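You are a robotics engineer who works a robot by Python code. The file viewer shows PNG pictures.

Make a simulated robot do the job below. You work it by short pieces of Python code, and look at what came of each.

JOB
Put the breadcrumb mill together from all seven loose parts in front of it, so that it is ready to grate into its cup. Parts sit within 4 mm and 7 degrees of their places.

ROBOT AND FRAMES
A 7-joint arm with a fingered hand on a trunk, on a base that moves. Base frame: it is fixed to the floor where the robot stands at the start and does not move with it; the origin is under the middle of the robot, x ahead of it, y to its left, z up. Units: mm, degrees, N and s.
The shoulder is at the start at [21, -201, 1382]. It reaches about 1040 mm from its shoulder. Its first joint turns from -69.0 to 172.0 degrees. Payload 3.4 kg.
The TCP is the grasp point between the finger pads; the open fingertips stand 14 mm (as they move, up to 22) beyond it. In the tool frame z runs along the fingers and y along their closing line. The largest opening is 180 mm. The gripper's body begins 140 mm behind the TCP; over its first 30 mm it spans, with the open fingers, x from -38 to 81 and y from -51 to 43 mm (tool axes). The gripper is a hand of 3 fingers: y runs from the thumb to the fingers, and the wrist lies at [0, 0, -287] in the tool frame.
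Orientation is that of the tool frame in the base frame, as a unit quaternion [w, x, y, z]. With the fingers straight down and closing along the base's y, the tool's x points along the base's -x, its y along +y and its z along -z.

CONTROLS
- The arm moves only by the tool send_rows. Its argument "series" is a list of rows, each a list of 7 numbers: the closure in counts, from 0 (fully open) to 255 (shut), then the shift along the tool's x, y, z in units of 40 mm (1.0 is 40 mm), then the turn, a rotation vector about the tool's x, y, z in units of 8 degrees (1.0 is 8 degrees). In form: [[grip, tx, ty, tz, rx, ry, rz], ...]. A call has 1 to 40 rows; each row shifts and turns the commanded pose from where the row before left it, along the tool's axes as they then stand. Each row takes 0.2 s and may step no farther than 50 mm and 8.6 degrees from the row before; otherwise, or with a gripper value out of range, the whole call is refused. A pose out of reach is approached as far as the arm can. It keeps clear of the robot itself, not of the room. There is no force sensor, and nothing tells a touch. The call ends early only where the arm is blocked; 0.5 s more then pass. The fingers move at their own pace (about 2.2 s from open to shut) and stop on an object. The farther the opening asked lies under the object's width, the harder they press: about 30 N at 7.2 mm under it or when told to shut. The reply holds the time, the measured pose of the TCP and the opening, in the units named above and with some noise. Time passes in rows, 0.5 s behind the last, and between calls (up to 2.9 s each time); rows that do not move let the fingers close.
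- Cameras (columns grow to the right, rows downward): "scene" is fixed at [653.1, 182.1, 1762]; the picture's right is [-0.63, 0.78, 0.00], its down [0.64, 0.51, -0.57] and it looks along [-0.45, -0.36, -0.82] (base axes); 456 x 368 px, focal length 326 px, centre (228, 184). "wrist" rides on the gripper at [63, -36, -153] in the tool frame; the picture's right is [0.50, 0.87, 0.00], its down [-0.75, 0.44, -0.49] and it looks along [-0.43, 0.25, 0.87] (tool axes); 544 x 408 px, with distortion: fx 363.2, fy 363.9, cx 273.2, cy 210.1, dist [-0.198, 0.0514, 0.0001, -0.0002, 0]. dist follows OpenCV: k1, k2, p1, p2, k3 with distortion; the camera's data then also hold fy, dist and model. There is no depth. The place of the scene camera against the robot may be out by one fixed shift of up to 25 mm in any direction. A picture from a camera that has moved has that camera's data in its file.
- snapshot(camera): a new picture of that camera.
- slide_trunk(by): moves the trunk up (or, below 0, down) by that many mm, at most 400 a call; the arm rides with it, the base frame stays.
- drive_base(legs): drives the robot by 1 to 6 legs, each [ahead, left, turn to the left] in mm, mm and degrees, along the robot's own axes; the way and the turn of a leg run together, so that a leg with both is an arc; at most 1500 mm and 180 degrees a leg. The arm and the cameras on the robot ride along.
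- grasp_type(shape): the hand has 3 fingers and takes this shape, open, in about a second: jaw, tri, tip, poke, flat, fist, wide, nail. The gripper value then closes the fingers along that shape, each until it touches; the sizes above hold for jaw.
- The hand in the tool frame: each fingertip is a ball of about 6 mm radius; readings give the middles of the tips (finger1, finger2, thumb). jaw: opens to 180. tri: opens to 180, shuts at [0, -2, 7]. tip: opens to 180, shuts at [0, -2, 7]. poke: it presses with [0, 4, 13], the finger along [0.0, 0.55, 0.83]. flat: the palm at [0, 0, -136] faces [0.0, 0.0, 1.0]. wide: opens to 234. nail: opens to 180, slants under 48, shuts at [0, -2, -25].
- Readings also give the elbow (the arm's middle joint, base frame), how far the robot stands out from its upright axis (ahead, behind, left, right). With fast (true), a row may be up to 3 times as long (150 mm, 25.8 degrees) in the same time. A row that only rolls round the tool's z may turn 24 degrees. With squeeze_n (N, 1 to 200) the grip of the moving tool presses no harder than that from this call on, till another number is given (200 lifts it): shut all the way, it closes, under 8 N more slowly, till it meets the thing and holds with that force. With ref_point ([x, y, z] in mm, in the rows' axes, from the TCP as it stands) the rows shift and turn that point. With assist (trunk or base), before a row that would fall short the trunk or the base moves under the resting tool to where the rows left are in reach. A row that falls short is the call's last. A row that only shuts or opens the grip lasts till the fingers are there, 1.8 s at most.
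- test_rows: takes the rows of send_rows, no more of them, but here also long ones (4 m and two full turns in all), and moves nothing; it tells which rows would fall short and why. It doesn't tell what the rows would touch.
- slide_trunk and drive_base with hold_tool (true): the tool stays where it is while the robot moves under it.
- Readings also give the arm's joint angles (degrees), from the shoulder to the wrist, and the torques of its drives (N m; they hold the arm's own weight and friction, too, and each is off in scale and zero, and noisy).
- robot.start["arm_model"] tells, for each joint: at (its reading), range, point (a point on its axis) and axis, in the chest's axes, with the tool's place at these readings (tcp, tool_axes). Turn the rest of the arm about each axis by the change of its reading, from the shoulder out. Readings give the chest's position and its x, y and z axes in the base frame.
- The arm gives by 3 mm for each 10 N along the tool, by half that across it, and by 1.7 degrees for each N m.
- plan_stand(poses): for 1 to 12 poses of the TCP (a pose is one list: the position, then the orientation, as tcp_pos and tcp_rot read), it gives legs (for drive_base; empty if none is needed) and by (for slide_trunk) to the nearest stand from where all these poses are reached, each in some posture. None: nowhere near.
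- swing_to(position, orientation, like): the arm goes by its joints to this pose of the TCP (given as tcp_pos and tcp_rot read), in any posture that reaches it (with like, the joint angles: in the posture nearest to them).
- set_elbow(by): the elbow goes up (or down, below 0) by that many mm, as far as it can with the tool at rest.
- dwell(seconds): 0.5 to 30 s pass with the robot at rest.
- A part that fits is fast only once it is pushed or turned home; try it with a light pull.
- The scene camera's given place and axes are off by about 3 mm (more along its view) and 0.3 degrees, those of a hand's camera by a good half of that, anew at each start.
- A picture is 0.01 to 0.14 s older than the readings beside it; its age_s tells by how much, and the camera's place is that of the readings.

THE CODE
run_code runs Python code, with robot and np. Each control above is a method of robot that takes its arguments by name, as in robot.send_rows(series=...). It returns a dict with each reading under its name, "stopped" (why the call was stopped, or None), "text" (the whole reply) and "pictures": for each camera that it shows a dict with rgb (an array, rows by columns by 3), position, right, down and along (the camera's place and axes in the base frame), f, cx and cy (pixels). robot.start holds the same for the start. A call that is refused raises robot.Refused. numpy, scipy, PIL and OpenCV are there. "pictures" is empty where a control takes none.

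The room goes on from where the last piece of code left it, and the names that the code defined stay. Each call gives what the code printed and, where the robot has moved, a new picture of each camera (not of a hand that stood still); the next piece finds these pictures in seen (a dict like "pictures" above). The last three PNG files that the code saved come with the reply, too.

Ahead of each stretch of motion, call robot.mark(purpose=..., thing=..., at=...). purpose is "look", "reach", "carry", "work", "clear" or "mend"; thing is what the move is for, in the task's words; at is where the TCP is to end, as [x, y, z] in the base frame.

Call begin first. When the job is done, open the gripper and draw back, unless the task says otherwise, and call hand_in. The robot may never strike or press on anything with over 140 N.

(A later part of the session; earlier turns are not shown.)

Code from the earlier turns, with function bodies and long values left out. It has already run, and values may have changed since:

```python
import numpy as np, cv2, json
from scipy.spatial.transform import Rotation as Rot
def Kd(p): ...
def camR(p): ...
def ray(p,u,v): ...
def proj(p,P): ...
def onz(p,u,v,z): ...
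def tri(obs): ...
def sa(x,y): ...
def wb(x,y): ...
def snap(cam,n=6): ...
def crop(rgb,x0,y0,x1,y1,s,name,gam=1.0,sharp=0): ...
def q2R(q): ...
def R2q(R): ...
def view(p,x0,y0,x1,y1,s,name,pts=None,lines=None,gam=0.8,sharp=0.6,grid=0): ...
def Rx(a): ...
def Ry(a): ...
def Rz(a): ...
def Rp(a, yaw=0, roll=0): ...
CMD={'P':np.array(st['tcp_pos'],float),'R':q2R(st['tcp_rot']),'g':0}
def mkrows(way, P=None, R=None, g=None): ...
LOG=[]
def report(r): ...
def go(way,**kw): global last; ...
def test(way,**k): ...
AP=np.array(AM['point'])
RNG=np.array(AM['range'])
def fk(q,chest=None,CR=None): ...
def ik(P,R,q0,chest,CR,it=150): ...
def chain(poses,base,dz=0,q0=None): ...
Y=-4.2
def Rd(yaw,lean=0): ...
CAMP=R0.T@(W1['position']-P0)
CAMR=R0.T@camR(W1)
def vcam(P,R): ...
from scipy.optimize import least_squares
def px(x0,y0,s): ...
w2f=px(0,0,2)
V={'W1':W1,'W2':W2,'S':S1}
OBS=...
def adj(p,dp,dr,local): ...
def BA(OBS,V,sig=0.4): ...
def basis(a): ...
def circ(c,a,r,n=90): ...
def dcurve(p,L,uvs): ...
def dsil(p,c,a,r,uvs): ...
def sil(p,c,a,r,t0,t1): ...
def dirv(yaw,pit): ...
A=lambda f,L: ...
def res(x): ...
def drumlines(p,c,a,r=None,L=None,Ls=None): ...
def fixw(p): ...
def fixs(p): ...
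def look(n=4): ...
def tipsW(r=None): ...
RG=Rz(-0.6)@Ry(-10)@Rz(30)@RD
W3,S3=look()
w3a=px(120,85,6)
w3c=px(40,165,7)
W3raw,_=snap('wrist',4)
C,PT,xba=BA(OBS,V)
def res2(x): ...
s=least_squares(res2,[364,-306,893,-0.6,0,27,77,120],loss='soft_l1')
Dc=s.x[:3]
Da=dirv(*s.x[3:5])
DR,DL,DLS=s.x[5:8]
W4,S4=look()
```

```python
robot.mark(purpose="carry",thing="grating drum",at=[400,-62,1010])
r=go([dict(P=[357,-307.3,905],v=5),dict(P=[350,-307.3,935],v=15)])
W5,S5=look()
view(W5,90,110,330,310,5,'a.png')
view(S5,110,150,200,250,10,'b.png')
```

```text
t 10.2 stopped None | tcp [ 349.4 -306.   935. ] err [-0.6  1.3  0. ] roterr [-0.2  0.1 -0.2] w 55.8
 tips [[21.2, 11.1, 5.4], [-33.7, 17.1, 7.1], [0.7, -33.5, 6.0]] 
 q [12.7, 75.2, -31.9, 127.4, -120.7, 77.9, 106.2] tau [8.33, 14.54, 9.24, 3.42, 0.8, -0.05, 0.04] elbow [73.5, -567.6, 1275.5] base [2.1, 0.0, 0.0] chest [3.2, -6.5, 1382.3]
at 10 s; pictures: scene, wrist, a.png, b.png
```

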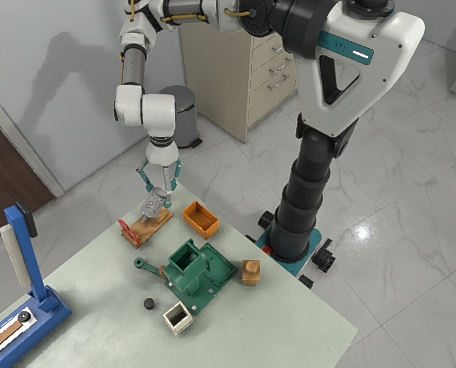

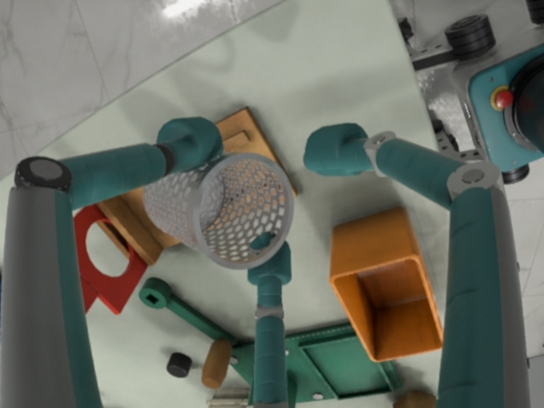

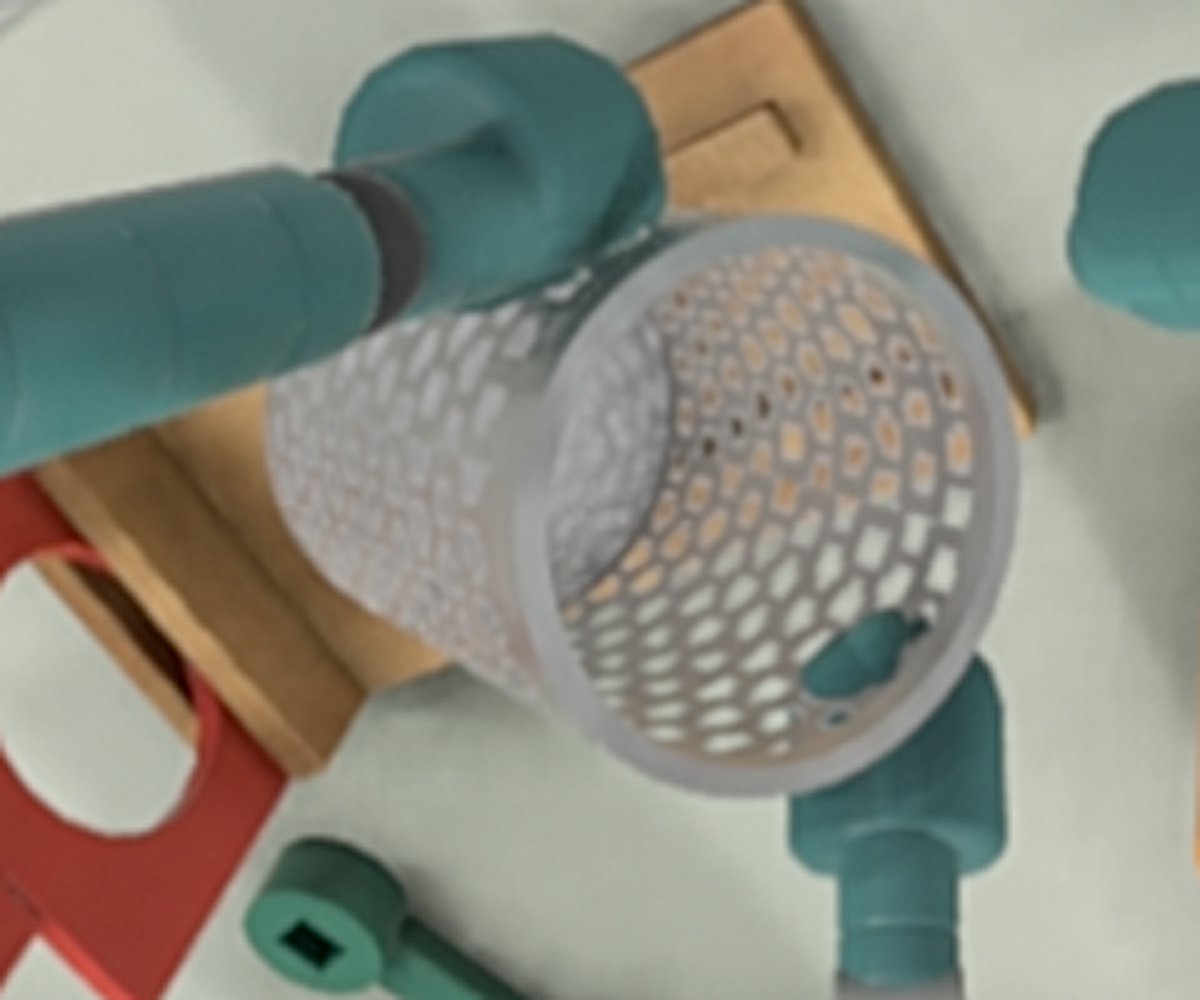

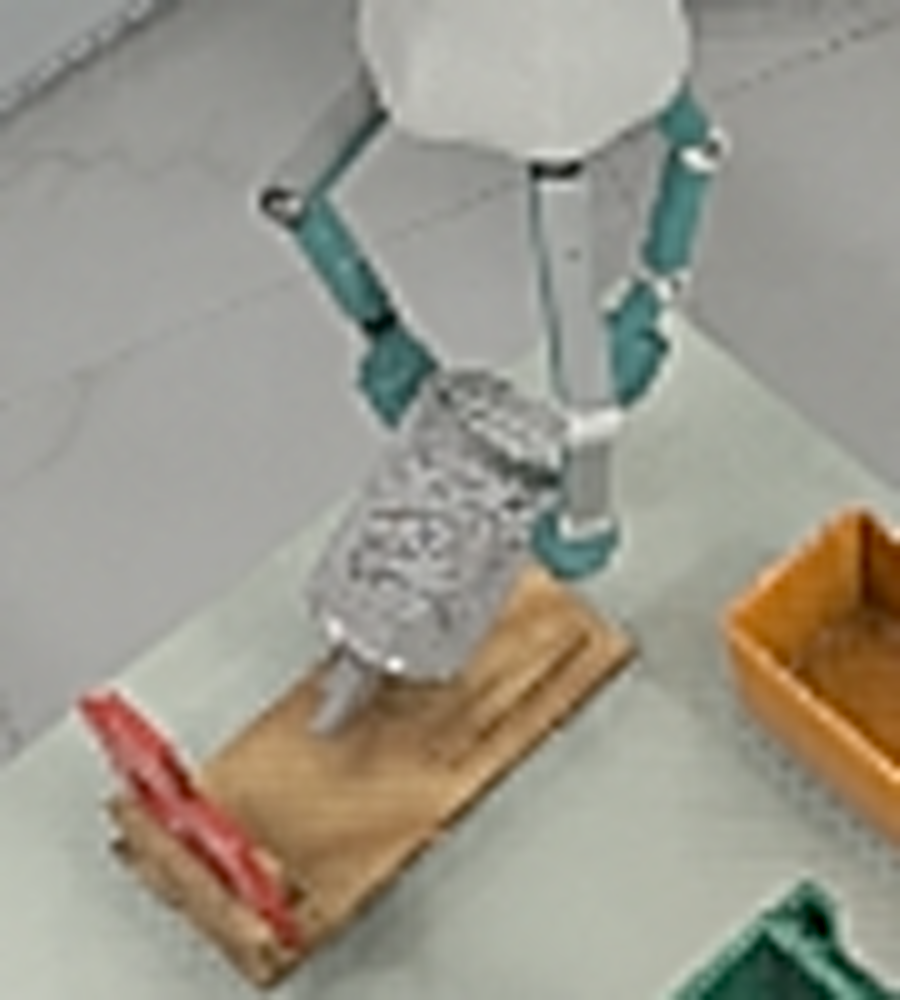

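```python
robot.mark(purpose="mend",thing="grating drum",at=[345,-307,892])
r=go([dict(P=[346,-307.5,905],v=7),dict(P=[345,-307.5,893],v=4)])
W6,S6=look()
view(W6,0,0,544,408,2,'a.png',lines=drumlines(W6,Dc+[-14,0,3],Da))
view(S6,110,150,200,250,10,'b.png')
s3b=px(110,120,9)
r3=LOG[1];Rt=q2R(r3['tcp_rot']);Pt=np.array(r3['tcp_pos'])
for n,a,b in[('thumb mid',(35,333),(213,418)),('thumb distal',(255,287),(283,540)),('f1 mid',(1038,340),(640,362)),('f1 distal',(865,243),(630,468)),('f2 distal',(545,662),(527,752))]:
    X,e=tri([(W3,*w2f(*a)),(S3,*s3b(*b))]);t=Rt.T@(X-Pt);print(n,t,np.hypot(*t[:2]).round(1),e)
```

```text
t 12.5 stopped None | tcp [ 345.5 -306.5  896.2] err [0.5 1.  3.2] roterr [-0.2 -0.1 -0.2] w 49.3
 tips [[27.3, 15.1, 7.2], [-27.3, 15.9, 8.5], [0.4, -30.8, 7.9]] 
 q [9.8, 73.0, -34.2, 124.6, -125.4, 74.3, 105.8] tau [6.96, 13.75, 8.49, 3.5, 0.6, -0.08, 0.04] elbow [69.2, -562.0, 1260.7] base [2.1, 0.0, 0.0] chest [3.1, -6.4, 1382.3]
thumb mid [  0.8 -79.6 -73.2] 79.6 [1.2, 1.2]
thumb distal [ -1.5 -61.7 -26.5] 61.7 [0.2, 0.2]
f1 mid [ 66.   38.4 -71.1] 76.4 [1.4, 1.4]
f1 distal [ 63.4  35.1 -22.5] 72.4 [0.1, 0.1]
f2 distal [-63.4  36.9 -23.3] 73.3 [0.4, 0.4]
at 12 s; pictures: scene, wrist, a.png, b.png
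```

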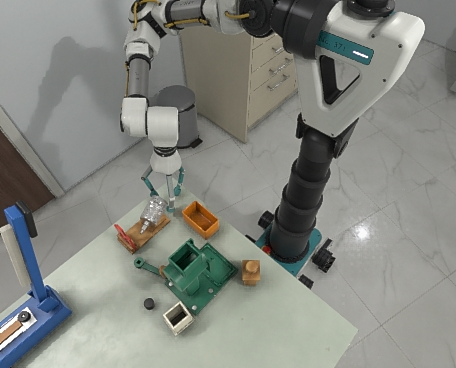

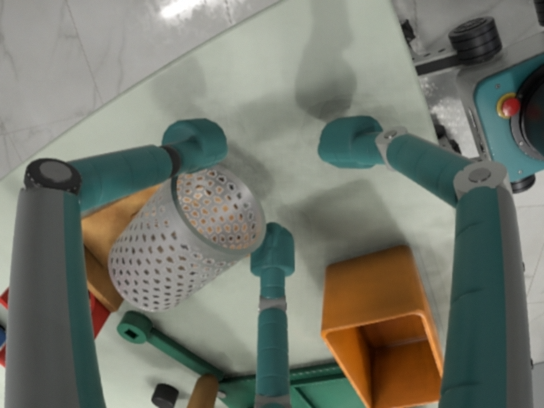

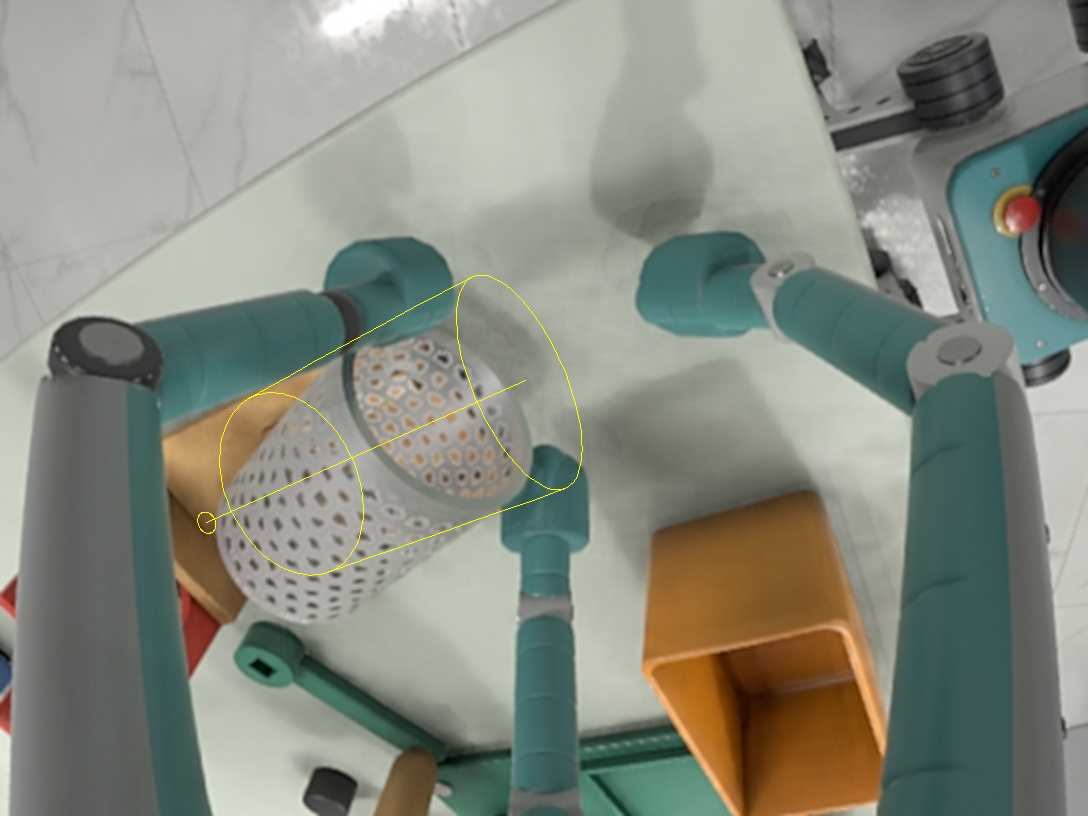

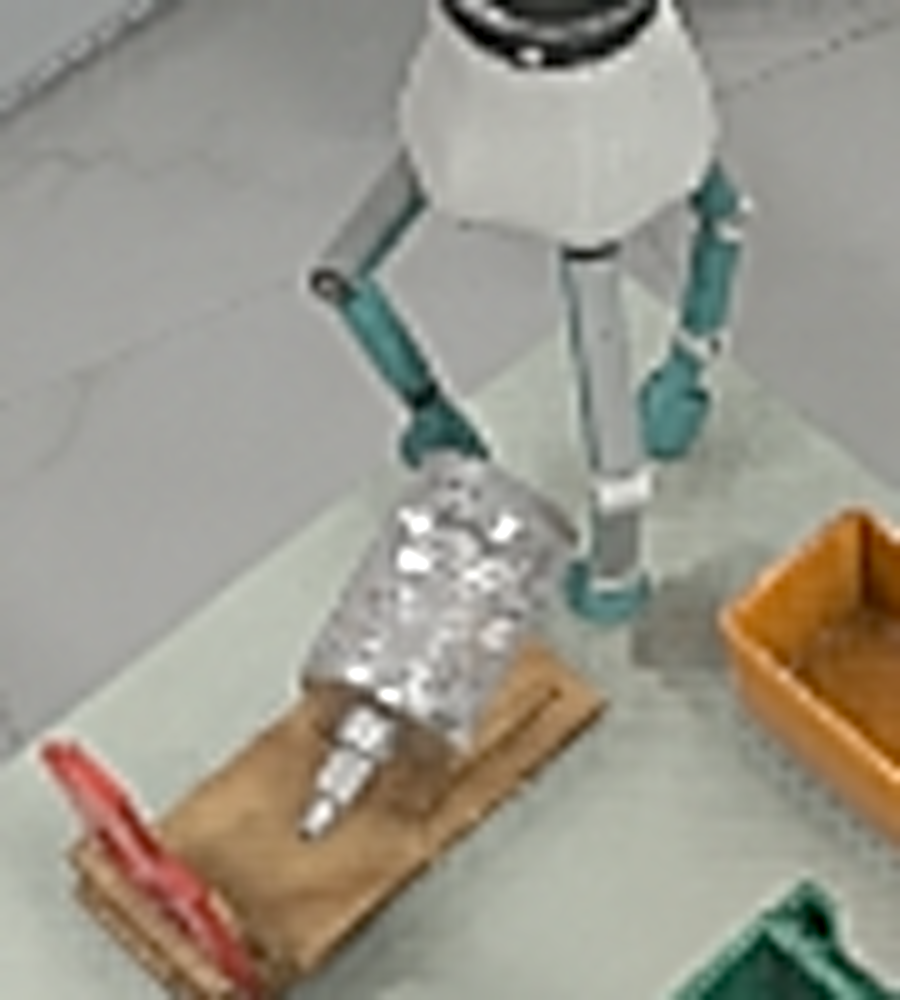

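```python
view(W6,90,110,310,320,5,'a.png')
s6b=px(110,150,10)
def res6(x):
    c=x[:3];a=dirv(x[3],x[4]);r=27;L=DL
    return np.concatenate([
     dcurve(W6,circ(c,a,r),A(w2f,[(343,375),(362,440),(410,492),(470,516),(522,490),(530,445),(505,385),(465,342)])),
     dcurve(W6,circ(c+a*L,a,r),A(w2f,[(220,520),(228,565),(265,608),(315,624)])),
     dsil(W6,c,a,r,A(w2f,[(320,372),(240,468),(470,528),(370,602)])),
     proj(S6,c+a*DLS)[0]-s6b(312,832)])
s=least_squares(res6,[372,-306,915,5,-15],loss='soft_l1');print(s.x,s.fun.round(1))
c6=s.x[:3];a6=dirv(*s.x[3:]);print('front',c6+a6*DL,'tip',c6+a6*DLS,'tips',tipsW())
view(W6,90,110,310,320,5,'a.png',lines=drumlines(W6,c6,a6),pts=tipsW())
view(S6,110,150,200,250,10,'b.png',lines=drumlines(S6,c6,a6),pts=tipsW())
print('board corners',onz(S6,*s6b(603,706),868),onz(C['S'],*px(110,185,12)(730,345),868))
```

```text
[ 369.2 -311.   901.1   16.7   -5.5] [-0.5 -0.4 -0.   1.   0.2 -0.2 -1.  -0.3 -0.8 -0.7 -0.3  0.3  1.9  2.6 -1.1  1.3 -1.2  2.3]
front [ 443.  -288.9  893.6] tip [ 483.8 -276.7  889.5] tips [[ 316.  -306.7  883.7]
 [ 362.8 -279.3  890.5]
 [ 361.3 -333.6  891.1]]
board corners [ 387.6 -253.7  868. ] [ 369.5 -269.4  868. ]
at 12 s; pictures: a.png, b.png
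```

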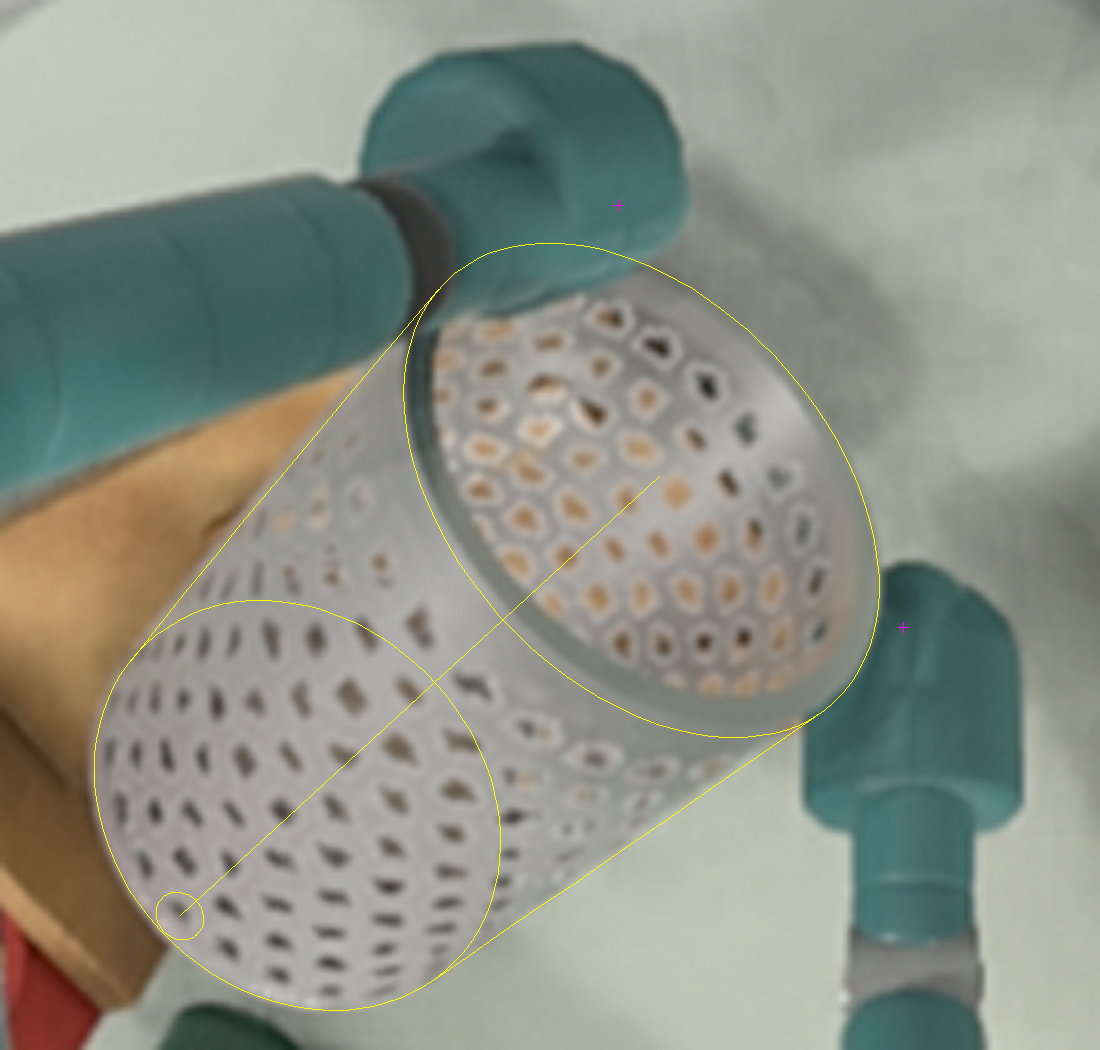

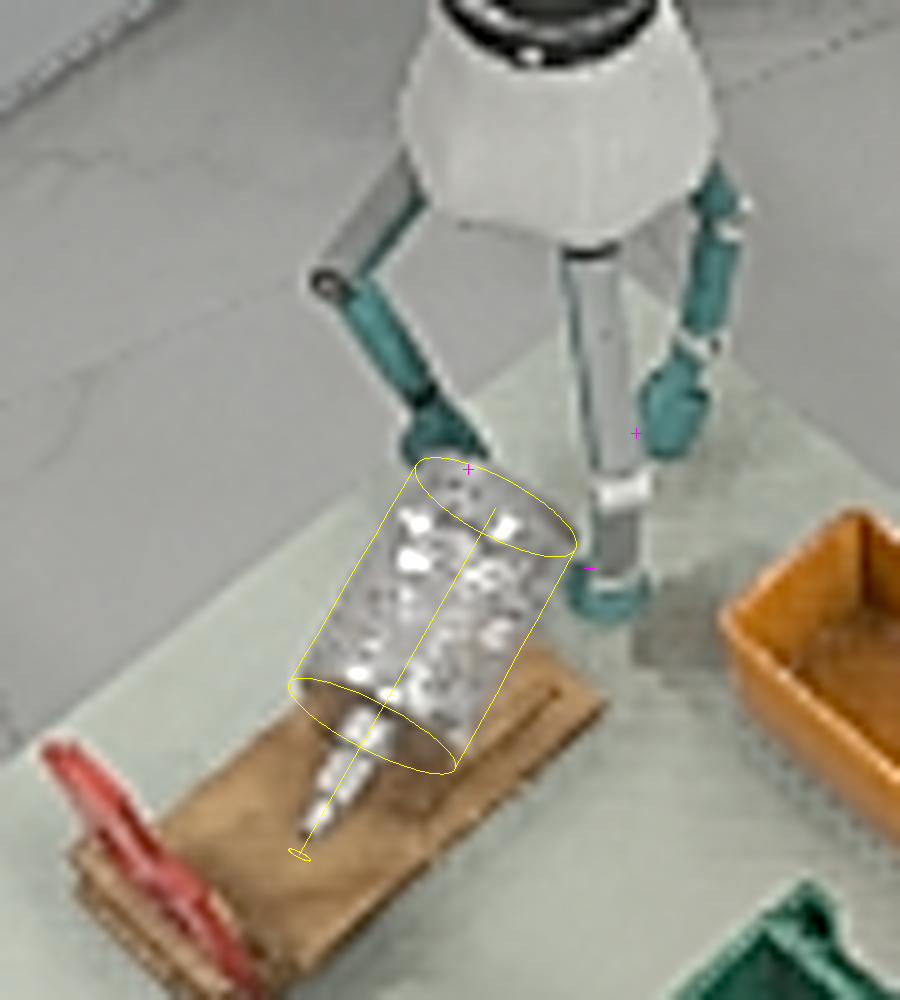

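```python
def ik2(P,R,elb,chest,CR,q0,it=60):
    # pose + elbow pulled toward a wished point
    q=np.array(q0,float)
    for k in range(it):
        p,r,pts,axs=fk(q,chest,CR)
        e=np.r_[(P-p)/300,Rot.from_matrix(R@r.T).as_rotvec()]
        J=np.vstack([np.cross(axs,p-pts).T/300,axs.T])
        Jp=J.T@np.linalg.inv(J@J.T+1e-5*np.eye(6))
        Je=np.cross(axs,pts[3]-pts).T/300;Je[:,3:]=0
        z=Je.T@((elb-pts[3])/300)*0.4
        dq=Jp@e+(np.eye(7)-Jp@J)@z*(k<it-8)
        dq*=min(1,0.3/max(np.abs(dq).max(),1e-9));q=q+np.degrees(dq)
    q=(q+180)%360-180
    p,r,pts,axs=fk(q,chest,CR)
    return q,np.linalg.norm(P-p),pts
def flip(q):
    f=q.copy();f[4]+=180;f[5]=-f[5];f[6]+=180;return (f+180)%360-180
def margin(q): return np.minimum(q-RNG[:,0],RNG[:,1]-q).min()
def chain2(poses,base,dz=0,el=(-50,-400,-250)):
    CR=Rz(base[2]);chest=np.array([base[0],base[1],0])+CR@np.array([0,-8.5,1381.3+dz]);sh=chest+CR@AP[1]
    q=np.array([10,60,-30,100,-120,70,100.])
    for P,R in poses:
        q,e,pts=ik2(np.array(P,float),R,sh+CR@np.array(el),chest,CR,q)
        print(np.array(P),'q',q.round(),'m%.0f'%margin(q),'flip',flip(q)[4:].round(),'m%.0f'%margin(flip(q)),'e%.0f'%e,'elb',pts[3].round(),'wr',pts[5].round())
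ps=[([345,-307,1000],RG),([320,-310,960],Rp(45,5)),([330,-312,920],Rp(22,5)),([378,-305,897],Rp(22,5)),([370,-305,1010],Rp(22,5)),([310,-62,1010],Rp(22,Y)),([420,-72,1010],Rp(22,Y)),([440,-72,1030],Rp(10,Y)),([520,-300,960],Rp(90,Y)),([440,-72,1160],Rp(75,Y)),([335,-175,905],Rp(70,Y)),([415,-60,910],Rp(60,Y))]
for b in[(-150,100,0),(-200,50,0)]:
    print(b);chain2(ps,b)
```

```text
(-150, 100, 0)
[ 345 -307 1000] q [  19.   56.   -7.  100. -122.   98.   73.] m17 flip [  58.  -98. -107.] m17 e0 elb [ -31. -421. 1191.] wr [ 295. -306. 1283.]
[ 320 -310  960] q [ -35.   55.   23.  116. -127.   44.    7.] m28 flip [  53.  -44. -173.] m-1 e0 elb [-225. -425. 1196.] wr [ 118. -328. 1163.]
[ 330 -312  920] q [ -38.   51.    9.  104. -126.   -0.   -4.] m28 flip [ 54.   0. 176.] m-4 e0 elb [-253. -405. 1178.] wr [  65. -335. 1028.]
[ 378 -305  897] q [ -26.   50.    1.   97. -132.    2.    0.] m32 flip [  48.   -2. -180.] m-8 e0 elb [-208. -399. 1149.] wr [ 113. -328. 1005.]
[ 370 -305 1010] q [ -37.   55.   19.  115. -142.   16.   19.] m22 flip [  38.  -16. -161.] m11 e0 elb [-231. -426. 1199.] wr [ 105. -328. 1118.]
[ 310  -62 1010] q [ -0.  48. -42. 145. 153.  76.  67.] m-1 flip [ -27.  -76. -113.] m-1 e0 elb [-108. -374. 1111.] wr [  44.  -42. 1118.]
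[ 420  -72 1010] q [ 11.  44. -37. 130. 165.  68.  63.] m-1 flip [ -15.  -68. -117.] m14 e0 elb [ -48. -355. 1104.] wr [ 154.  -52. 1118.]
[ 440  -72 1030] q [ 11.  43. -42. 128. 147.  62.  72.] m16 flip [ -33.  -62. -108.] m16 e0 elb [ -52. -350. 1098.] wr [ 158.  -51. 1080.]
[ 520 -300  960] q [  59.   35.  -35.   44. -132.   94.   -1.] m21 flip [ 48. -94. 179.] m-7 e0 elb [ 162. -310. 1241.] wr [ 520. -300. 1247.]
[ 440  -72 1160] q [  65.   37.  -42.   96. -122.  112.   44.] m3 flip [  58. -112. -136.] m3 e0 elb [ 171. -314. 1269.] wr [ 366.  -67. 1437.]
[ 335 -175  905] q [  14.   51.  -23.  113. -139.   84.   36.] m25 flip [  41.  -84. -144.] m28 e0 elb [ -42. -392. 1145.] wr [ 237. -168. 1175.]
[415 -60 910] q [  28.   38.  -39.  109. -154.   84.   46.] m10 flip [  26.  -84. -134.] m31 e0 elb [  40. -321. 1115.] wr [ 272.  -49. 1159.]
(-200, 50, 0)
[ 345 -307 1000] q [  33.   52.  -22.   95. -124.   98.   78.] m17 flip [  56.  -98. -102.] m17 e0 elb [ -21. -448. 1195.] wr [ 295. -306. 1283.]
[ 320 -310  960] q [ -16.   57.    6.  116. -136.   50.   18.] m28 flip [  44.  -50. -162.] m10 e0 elb [-209. -476. 1176.] wr [ 118. -328. 1163.]
[ 330 -312  920] q [-24.  55.  -2. 113. 177.  18.  56.] m-13 flip [  -3.  -18. -124.] m31 e0 elb [-243. -466. 1169.] wr [  65. -335. 1028.]
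[ 378 -305  897] q [-10.  56. -16. 106. 171.  19.  64.] m-7 flip [  -9.  -19. -116.] m38 e0 elb [-188. -465. 1158.] wr [ 113. -328. 1005.]
[ 370 -305 1010] q [ -19.   57.    4.  117. -159.   26.   37.] m5 flip [  21.  -26. -143.] m27 e0 elb [-218. -477. 1180.] wr [ 105. -328. 1118.]
[ 310  -62 1010] q [ 10.  38. -47. 137. 154.  79.  63.] m7 flip [ -26.  -79. -117.] m7 e0 elb [-103. -374. 1077.] wr [  44.  -42. 1118.]
[ 420  -72 1010] q [ 21.  35. -43. 122. 164.  70.  61.] m-0 flip [ -16.  -70. -119.] m22 e0 elb [ -42. -358. 1087.] wr [ 154.  -52. 1118.]
[ 440  -72 1030] q [ 20.  35. -46. 119. 148.  64.  69.] m16 flip [ -32.  -64. -111.] m25 e0 elb [ -49. -353. 1081.] wr [ 158.  -51. 1080.]
[ 520 -300  960] q [  66.   22.  -23.   28. -150.   92.   -6.] m14 flip [ 30. -92. 174.] m-2 e0 elb [ 161. -288. 1264.] wr [ 520. -300. 1247.]
[ 440  -72 1160] q [  69.   28.  -45.   85. -126.  110.   42.] m5 flip [  54. -110. -138.] m5 e0 elb [ 156. -311. 1281.] wr [ 366.  -67. 1437.]
[ 335 -175  905] q [  26.   44.  -33.  106. -141.   86.   39.] m23 flip [  39.  -86. -141.] m29 e0 elb [ -29. -406. 1136.] wr [ 237. -168. 1175.]
[415 -60 910] q [  35.   29.  -43.   99. -156.   84.   46.] m8 flip [  24.  -84. -134.] m31 e0 elb [  40. -322. 1115.] wr [ 272.  -49. 1159.]
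at 12 s; pictures: none, as the robot has not moved
```

```python
robot.mark(purpose="mend",thing="grating drum",at=[310,-307,960])
r=go([dict(P=[333,-307.5,893],v=4),dict(P=[322,-307.5,902],v=8),dict(P=[310,-307.5,960],v=25,g=140)])
W7,S7=look()
view(W7,0,0,544,408,2,'a.png',lines=drumlines(W7,c6,a6))
view(S7,110,150,200,250,10,'b.png',lines=drumlines(S7,c6,a6))
```

```text
t 14.7 stopped None | tcp [ 309.9 -304.3  958.5] err [-0.1  3.2 -1.5] roterr [-0.2 -0.1 -0.2] w 80.6
 tips [[41.5, 22.9, 7.5], [-40.0, 22.8, 8.4], [-0.5, -47.0, 7.6]] 
 q [9.1, 83.0, -30.3, 134.7, -118.5, 74.3, 111.5] tau [6.77, 15.3, 8.58, 3.4, 0.73, -0.04, 0.06] elbow [56.3, -579.9, 1325.7] base [2.1, 0.0, 0.0] chest [2.9, -6.5, 1382.3]
at 15 s; pictures: scene, wrist, a.png, b.png
```

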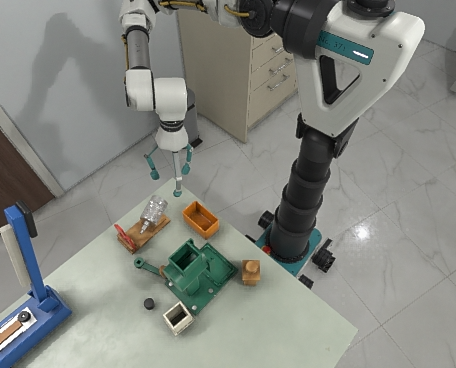

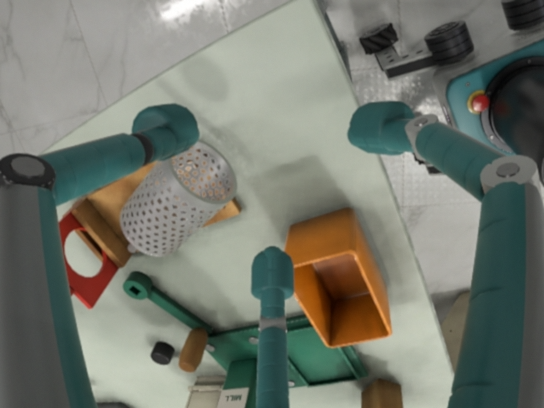

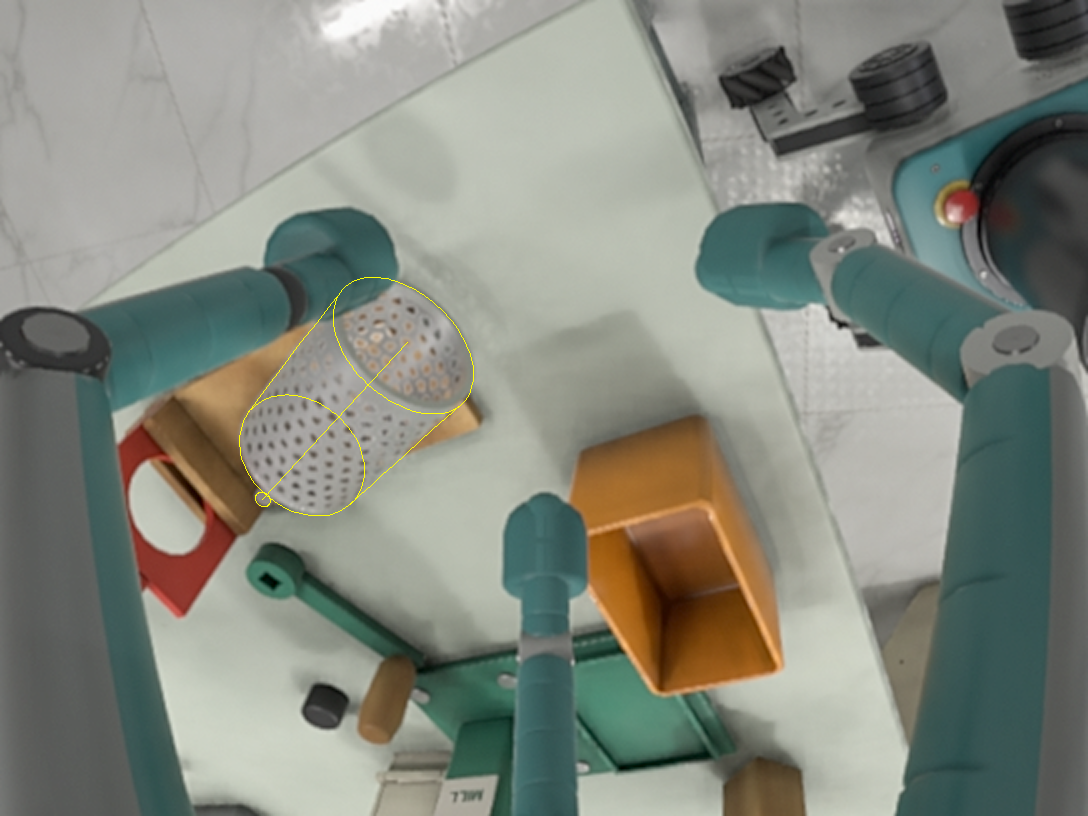

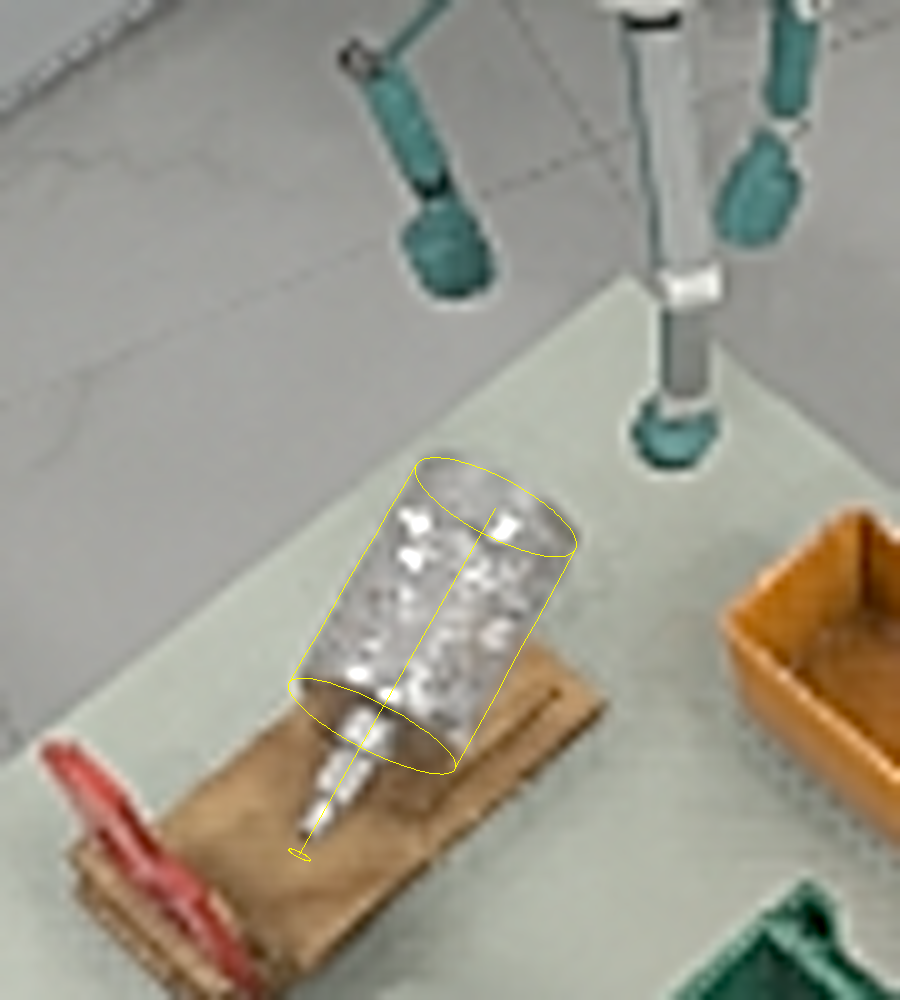

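```python
print('tcp from camera', snap('wrist',1)[0]['position']-q2R(last['tcp_rot'])@CAMP, last['tcp_pos'])
yd=16.7
path=[([300,-335,950],Rp(40,yd)),([335,-322,915],Rp(22,yd)),([378,-308,899],Rp(22,yd)),([365,-308,1010],Rp(22,yd)),([300,-62,1010],Rp(17,Y)),([425,-72,1010],Rp(17,Y))]
for sh in[(-170,60,0),(-200,150,0),(-150,250,0),(-250,0,0)]:
    print(sh,test([dict(P=np.array(P)-sh,R=R,v=45,w=8) for P,R in path]).split('\n')[0])
chain2(path,(-180,80,0))
```

```text
tcp from camera [ 308.1 -305.1  958.5] [309.9, -304.3, 958.5]
(-170, 60, 0) every row is in reach
(-200, 150, 0) every row is in reach
(-150, 250, 0) every row is in reach
(-250, 0, 0) would fall short: row 24, 25, 26, 27, 28 (row 24: the arm would meet the robot's body; short by 36.0 mm and 3.0 degrees; another posture of the arm reaches the last pose; with assist the robot looks for a place from which the rows are in reach)
[ 300 -335  950] q [  29.   93.  -67.  109. -139.    5.   41.] m25 flip [  41.   -5. -139.] m33 e0 elb [-145. -507. 1384.] wr [  89. -398. 1135.]
[ 335 -322  915] q [ -0.  81. -49. 114. 113.  26. 135.] m30 flip [-67. -26. -45.] m30 e0 elb [-139. -498. 1301.] wr [  80. -399. 1023.]
[ 378 -308  899] q [-12.  66. -19. 104. 148.   5.  92.] m16 flip [-32.  -5. -88.] m40 e0 elb [-163. -470. 1218.] wr [ 123. -385. 1007.]
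[ 365 -308 1010] q [ -35.   77.    9.  112. -167.    4.   58.] m-3 flip [  13.   -4. -122.] m31 e0 elb [-180. -498. 1301.] wr [ 110. -385. 1118.]
[ 300  -62 1010] q [  3.  44. -47. 141. 144.  74.  70.] m3 flip [ -36.  -74. -110.] m3 e0 elb [-125. -376. 1095.] wr [  26.  -42. 1094.]
[ 425  -72 1010] q [ 15.  40. -42. 124. 157.  65.  66.] m7 flip [ -23.  -65. -114.] m20 e0 elb [ -56. -353. 1092.] wr [ 151.  -52. 1094.]
at 15 s; pictures: scene, wrist
```

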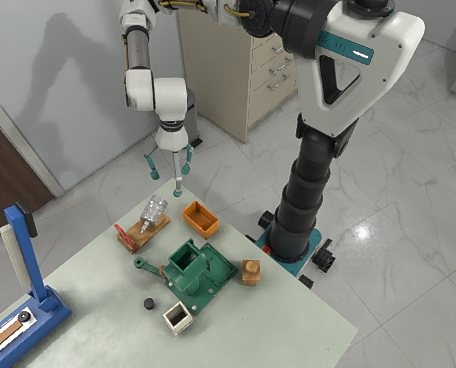

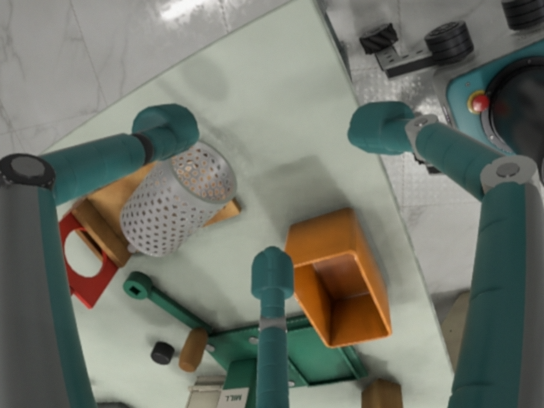

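```python
for r_ in LOG:
    w=r_['pictures'].get('wrist')
    if w is not None:
        Rt=q2R(r_['tcp_rot']);print(Rt.T@(w['position']-np.array(r_['tcp_pos'])),np.degrees(Rot.from_matrix(Rt.T@camR(w)@CAMR.T).as_rotvec()).round(2).tolist())
robot.mark(purpose="reach",thing="grating drum",at=[378,-308,899])
r=robot.drive_base(legs=[[-170,130,0]],hold_tool=True);last=r;report(r)
def sync(r=None):
    r=r or last;CMD['P']=np.array(r['tcp_pos'],float);CMD['R']=q2R(r['tcp_rot'])
sync()
print(test([dict(P=P,R=R,v=45,w=8) for P,R in path]))
```

```text
t 19.4 stopped None | tcp [ 312.5 -303.4  958. ] err [ 2.5  4.1 -2. ] roterr [-0.3  0.2  0.1] w 80.6
 tips [[41.5, 22.9, 7.5], [-40.0, 22.8, 8.4], [-0.5, -47.0, 7.6]] 
 q [22.5, 71.5, -27.7, 98.5, -111.1, 79.2, 77.7] tau [12.03, 15.41, 10.2, 2.34, 0.68, -0.15, 0.1] elbow [-68.5, -431.2, 1269.6] base [-163.7, 128.7, 0.2] chest [-165.0, 120.3, 1382.9]
every row is in reach
fingertips at the last pose, as now bent (base frame): [[423.0, -114.0, 986.0], [430.0, -33.0, 986.0], [447.0, -75.0, 1053.0]]
at 19 s; pictures: scene, wrist
```

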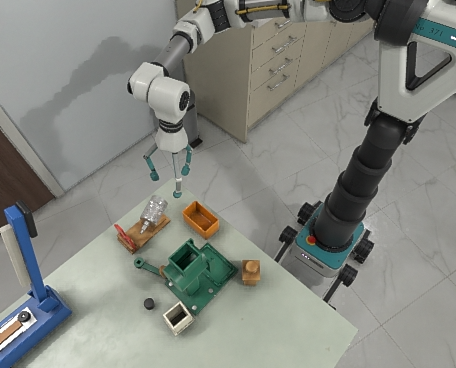

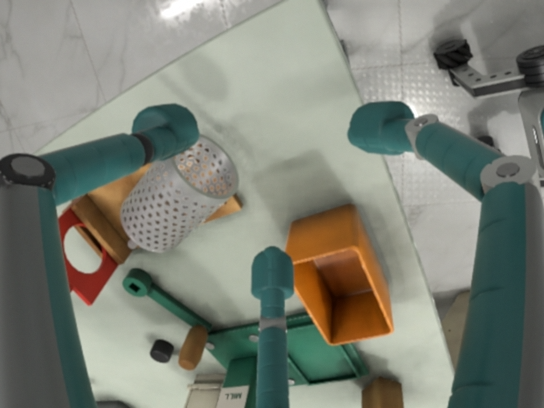

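```python
W8,S8=look()
view(W8,0,0,544,408,2,'b.png',lines=drumlines(W8,c6,a6),pts=[PT[k] for k in('crankhole','cupNL','cupFL','cupNR','boltNR','boltNL','nuttop')])
r=go([dict(P=[300,-335,950],R=Rp(42,yd),g=150),dict(P=[335,-322,917],R=Rp(22,yd),w=6)])
W9,S9=look()
view(W9,0,0,544,408,2,'a.png',lines=drumlines(W9,c6,a6),pts=[PT[k] for k in('crankhole','cupNL','cupFL','cupNR','boltNR','boltNL','nuttop','pushtop')])
```

```text
t 23.9 stopped None | tcp [ 336.3 -324.7  915.9] err [ 1.3 -2.7 -1.1] roterr [-0.1 -0.1  0.2] w 74.4
 tips [[37.7, 22.3, 7.0], [-36.6, 21.8, 6.8], [0.2, -43.6, 7.2]] 
 q [-0.1, 83.7, -49.7, 89.7, -118.1, -28.5, 12.4] tau [5.06, 20.23, 7.41, 1.47, 0.64, -0.69, 0.03] elbow [-125.2, -450.6, 1317.7] base [-163.5, 128.6, 0.2] chest [-166.8, 120.3, 1382.2]
at 24 s; pictures: scene, wrist, b.png, a.png
```

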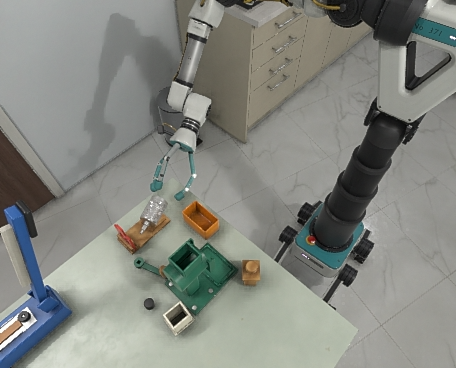

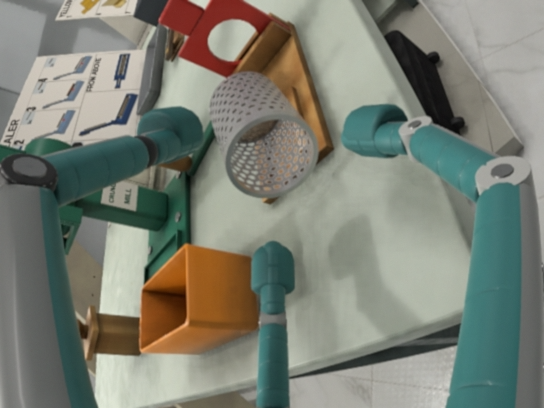

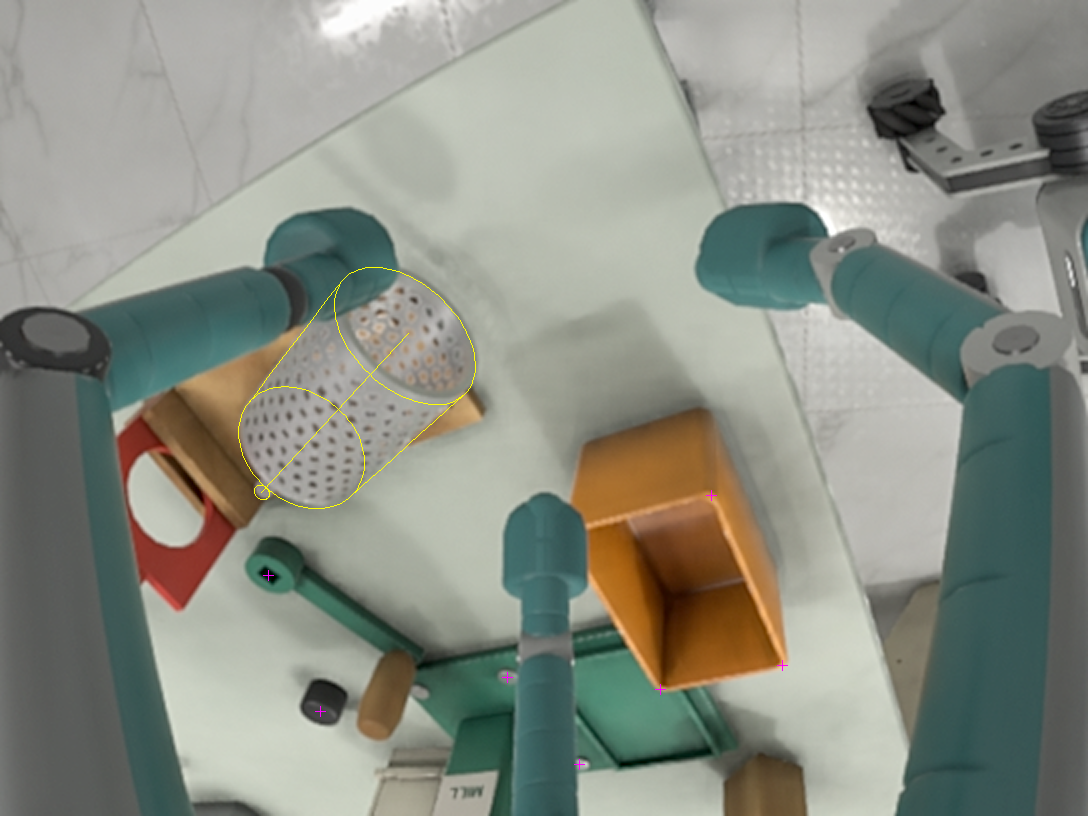

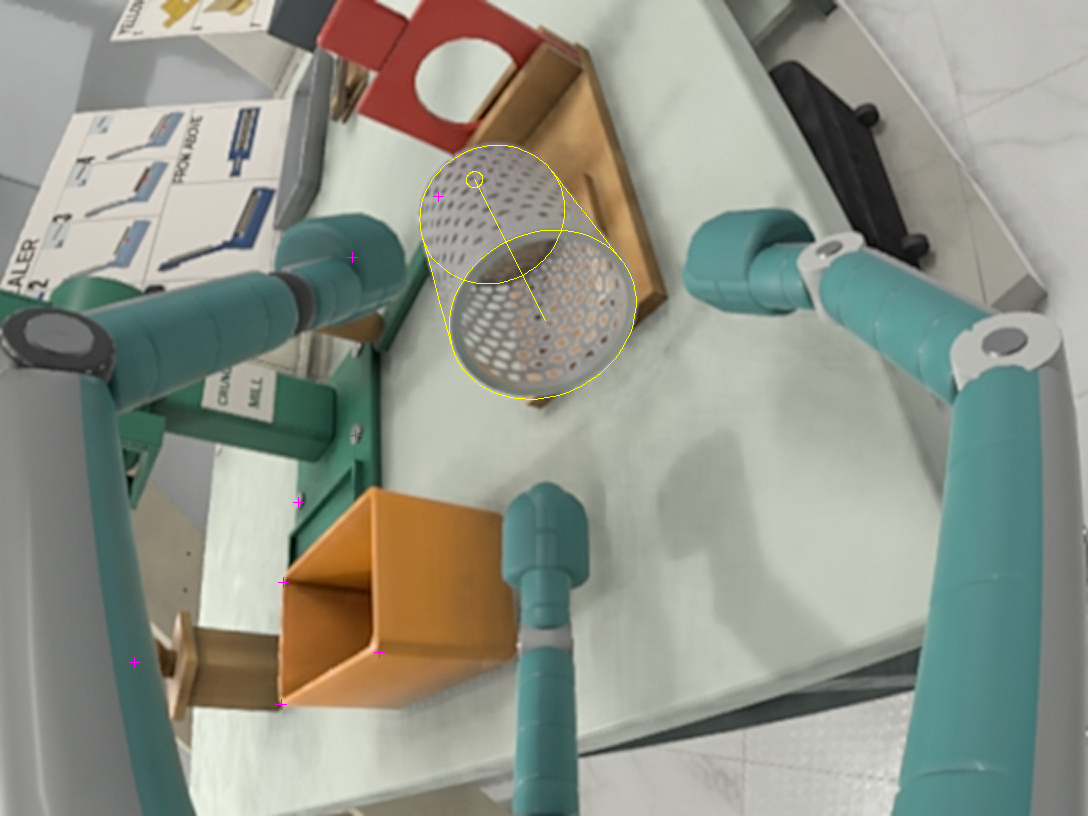

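```python
Rg=Rp(22,yd);Pg=c6+16.5*a6-7*Rg[:,2]
print(Pg)
r=go([dict(P=Pg-26*a6+[0,0,2],v=12),dict(P=Pg+[0,0,0.5],v=7)])
W10,S10=look(2)
view(W10,100,60,420,360,3,'a.png',lines=drumlines(W10,c6,a6),pts=tipsW())
T=tipsW()-c6;print('along',T@a6,'radial',np.linalg.norm(T-np.outer(T@a6,a6),axis=1))
```

```text
[ 378.7 -308.2  902.1]
t 25.6 stopped None | tcp [ 380.  -308.4  903.5] err [ 1.3 -0.2  0.9] roterr [-0.1 -0.1  0.2] w 74.4
 tips [[37.7, 22.3, 7.0], [-36.6, 21.8, 6.8], [0.2, -43.6, 7.2]] 
 q [7.0, 77.4, -49.4, 86.0, -126.6, -21.4, 18.0] tau [7.6, 18.53, 8.28, 1.01, 0.56, -0.52, 0.14] elbow [-113.4, -441.7, 1279.6] base [-163.5, 128.6, 0.2] chest [-166.6, 120.5, 1382.2]
along [11.4 11.1 30.1] radial [43.2 40.9 43.3]
at 26 s; pictures: scene, wrist, a.png
```

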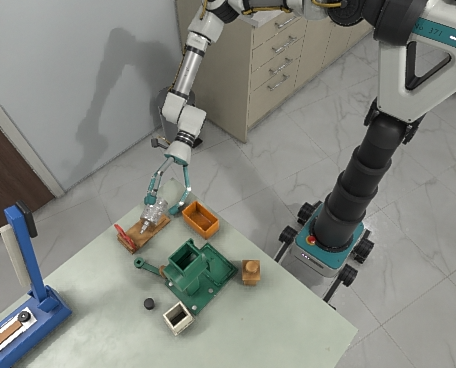

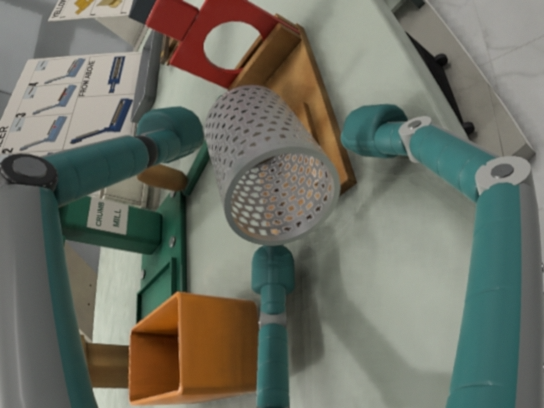

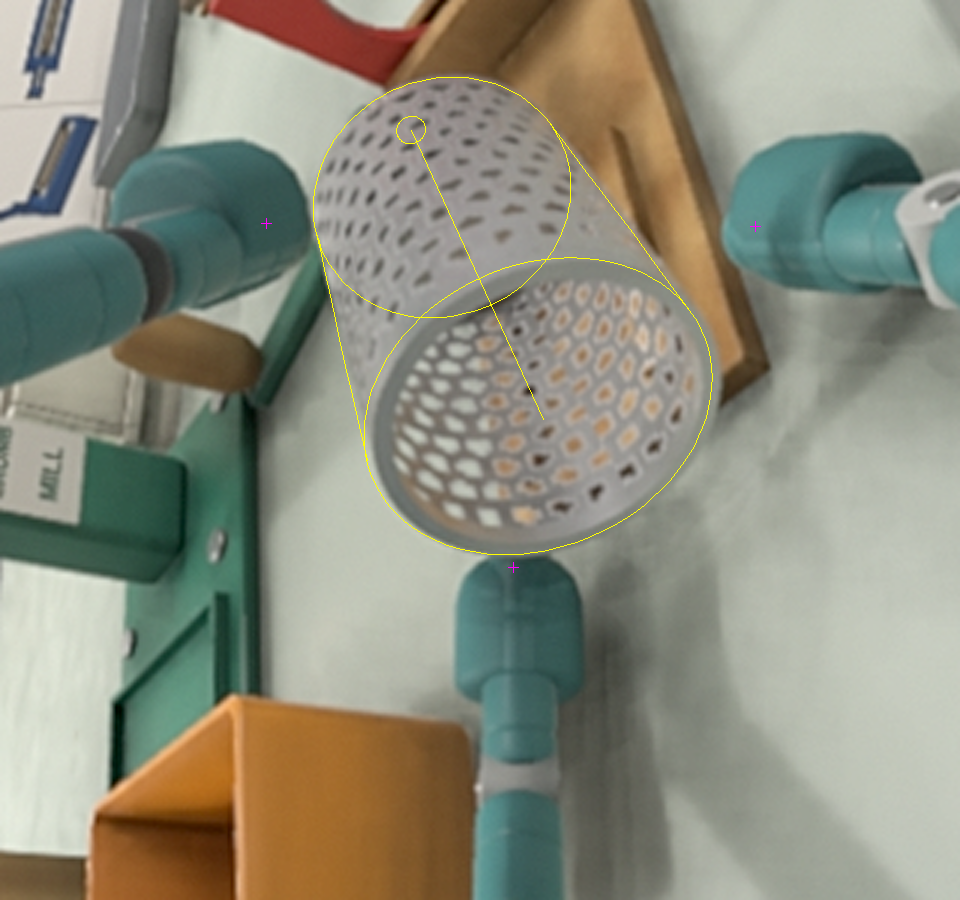

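```python
r=go([dict(g=200,n=1)],squeeze_n=30)
W11,S11=look(2)
robot.mark(purpose="carry",thing="grating drum",at=[420,-70,1010])
r=go([dict(P=CMD['P']+[-3,-1,12],v=6),dict(P=CMD['P']+[-20,-4,50],v=20)])
W12,S12=look()
view(W11,100,60,420,360,3,'a.png',lines=drumlines(W11,c6,a6))
view(W12,170,60,380,270,5,'b.png')
view(S12,110,130,220,250,9,'c.png')
```

```text
t 26.9 stopped None | tcp [ 380.1 -308.4  904.3] err [ 1.4 -0.2  1.7] roterr [ 0.1 -0.3  0.2] w 52.8
 tips [[25.4, 16.0, 6.6], [-26.9, 15.9, 6.9], [0.8, -29.6, 5.2]] 
 q [6.9, 77.3, -49.3, 85.8, -126.4, -21.7, 17.8] tau [5.24, 18.41, 6.86, 0.67, 0.42, 0.14, 0.0] elbow [-113.4, -441.7, 1279.6] base [-163.5, 128.6, 0.2] chest [-166.8, 120.8, 1382.2]
t 28.8 stopped None | tcp [ 360.1 -313.9  952.2] err [ 1.4 -1.7 -0.4] roterr [ 0.1 -0.   0.1] w 52.3
 tips [[25.4, 16.0, 6.6], [-27.6, 15.9, 6.6], [0.8, -29.6, 5.2]] 
 q [2.8, 86.0, -48.4, 93.5, -116.1, -23.8, 12.6] tau [6.47, 20.66, 8.57, 1.41, 0.52, -1.0, 0.12] elbow [-121.0, -452.6, 1332.7] base [-163.5, 128.6, 0.2] chest [-166.5, 120.3, 1382.2]
at 29 s; pictures: scene, wrist, a.png, b.png, c.png
```

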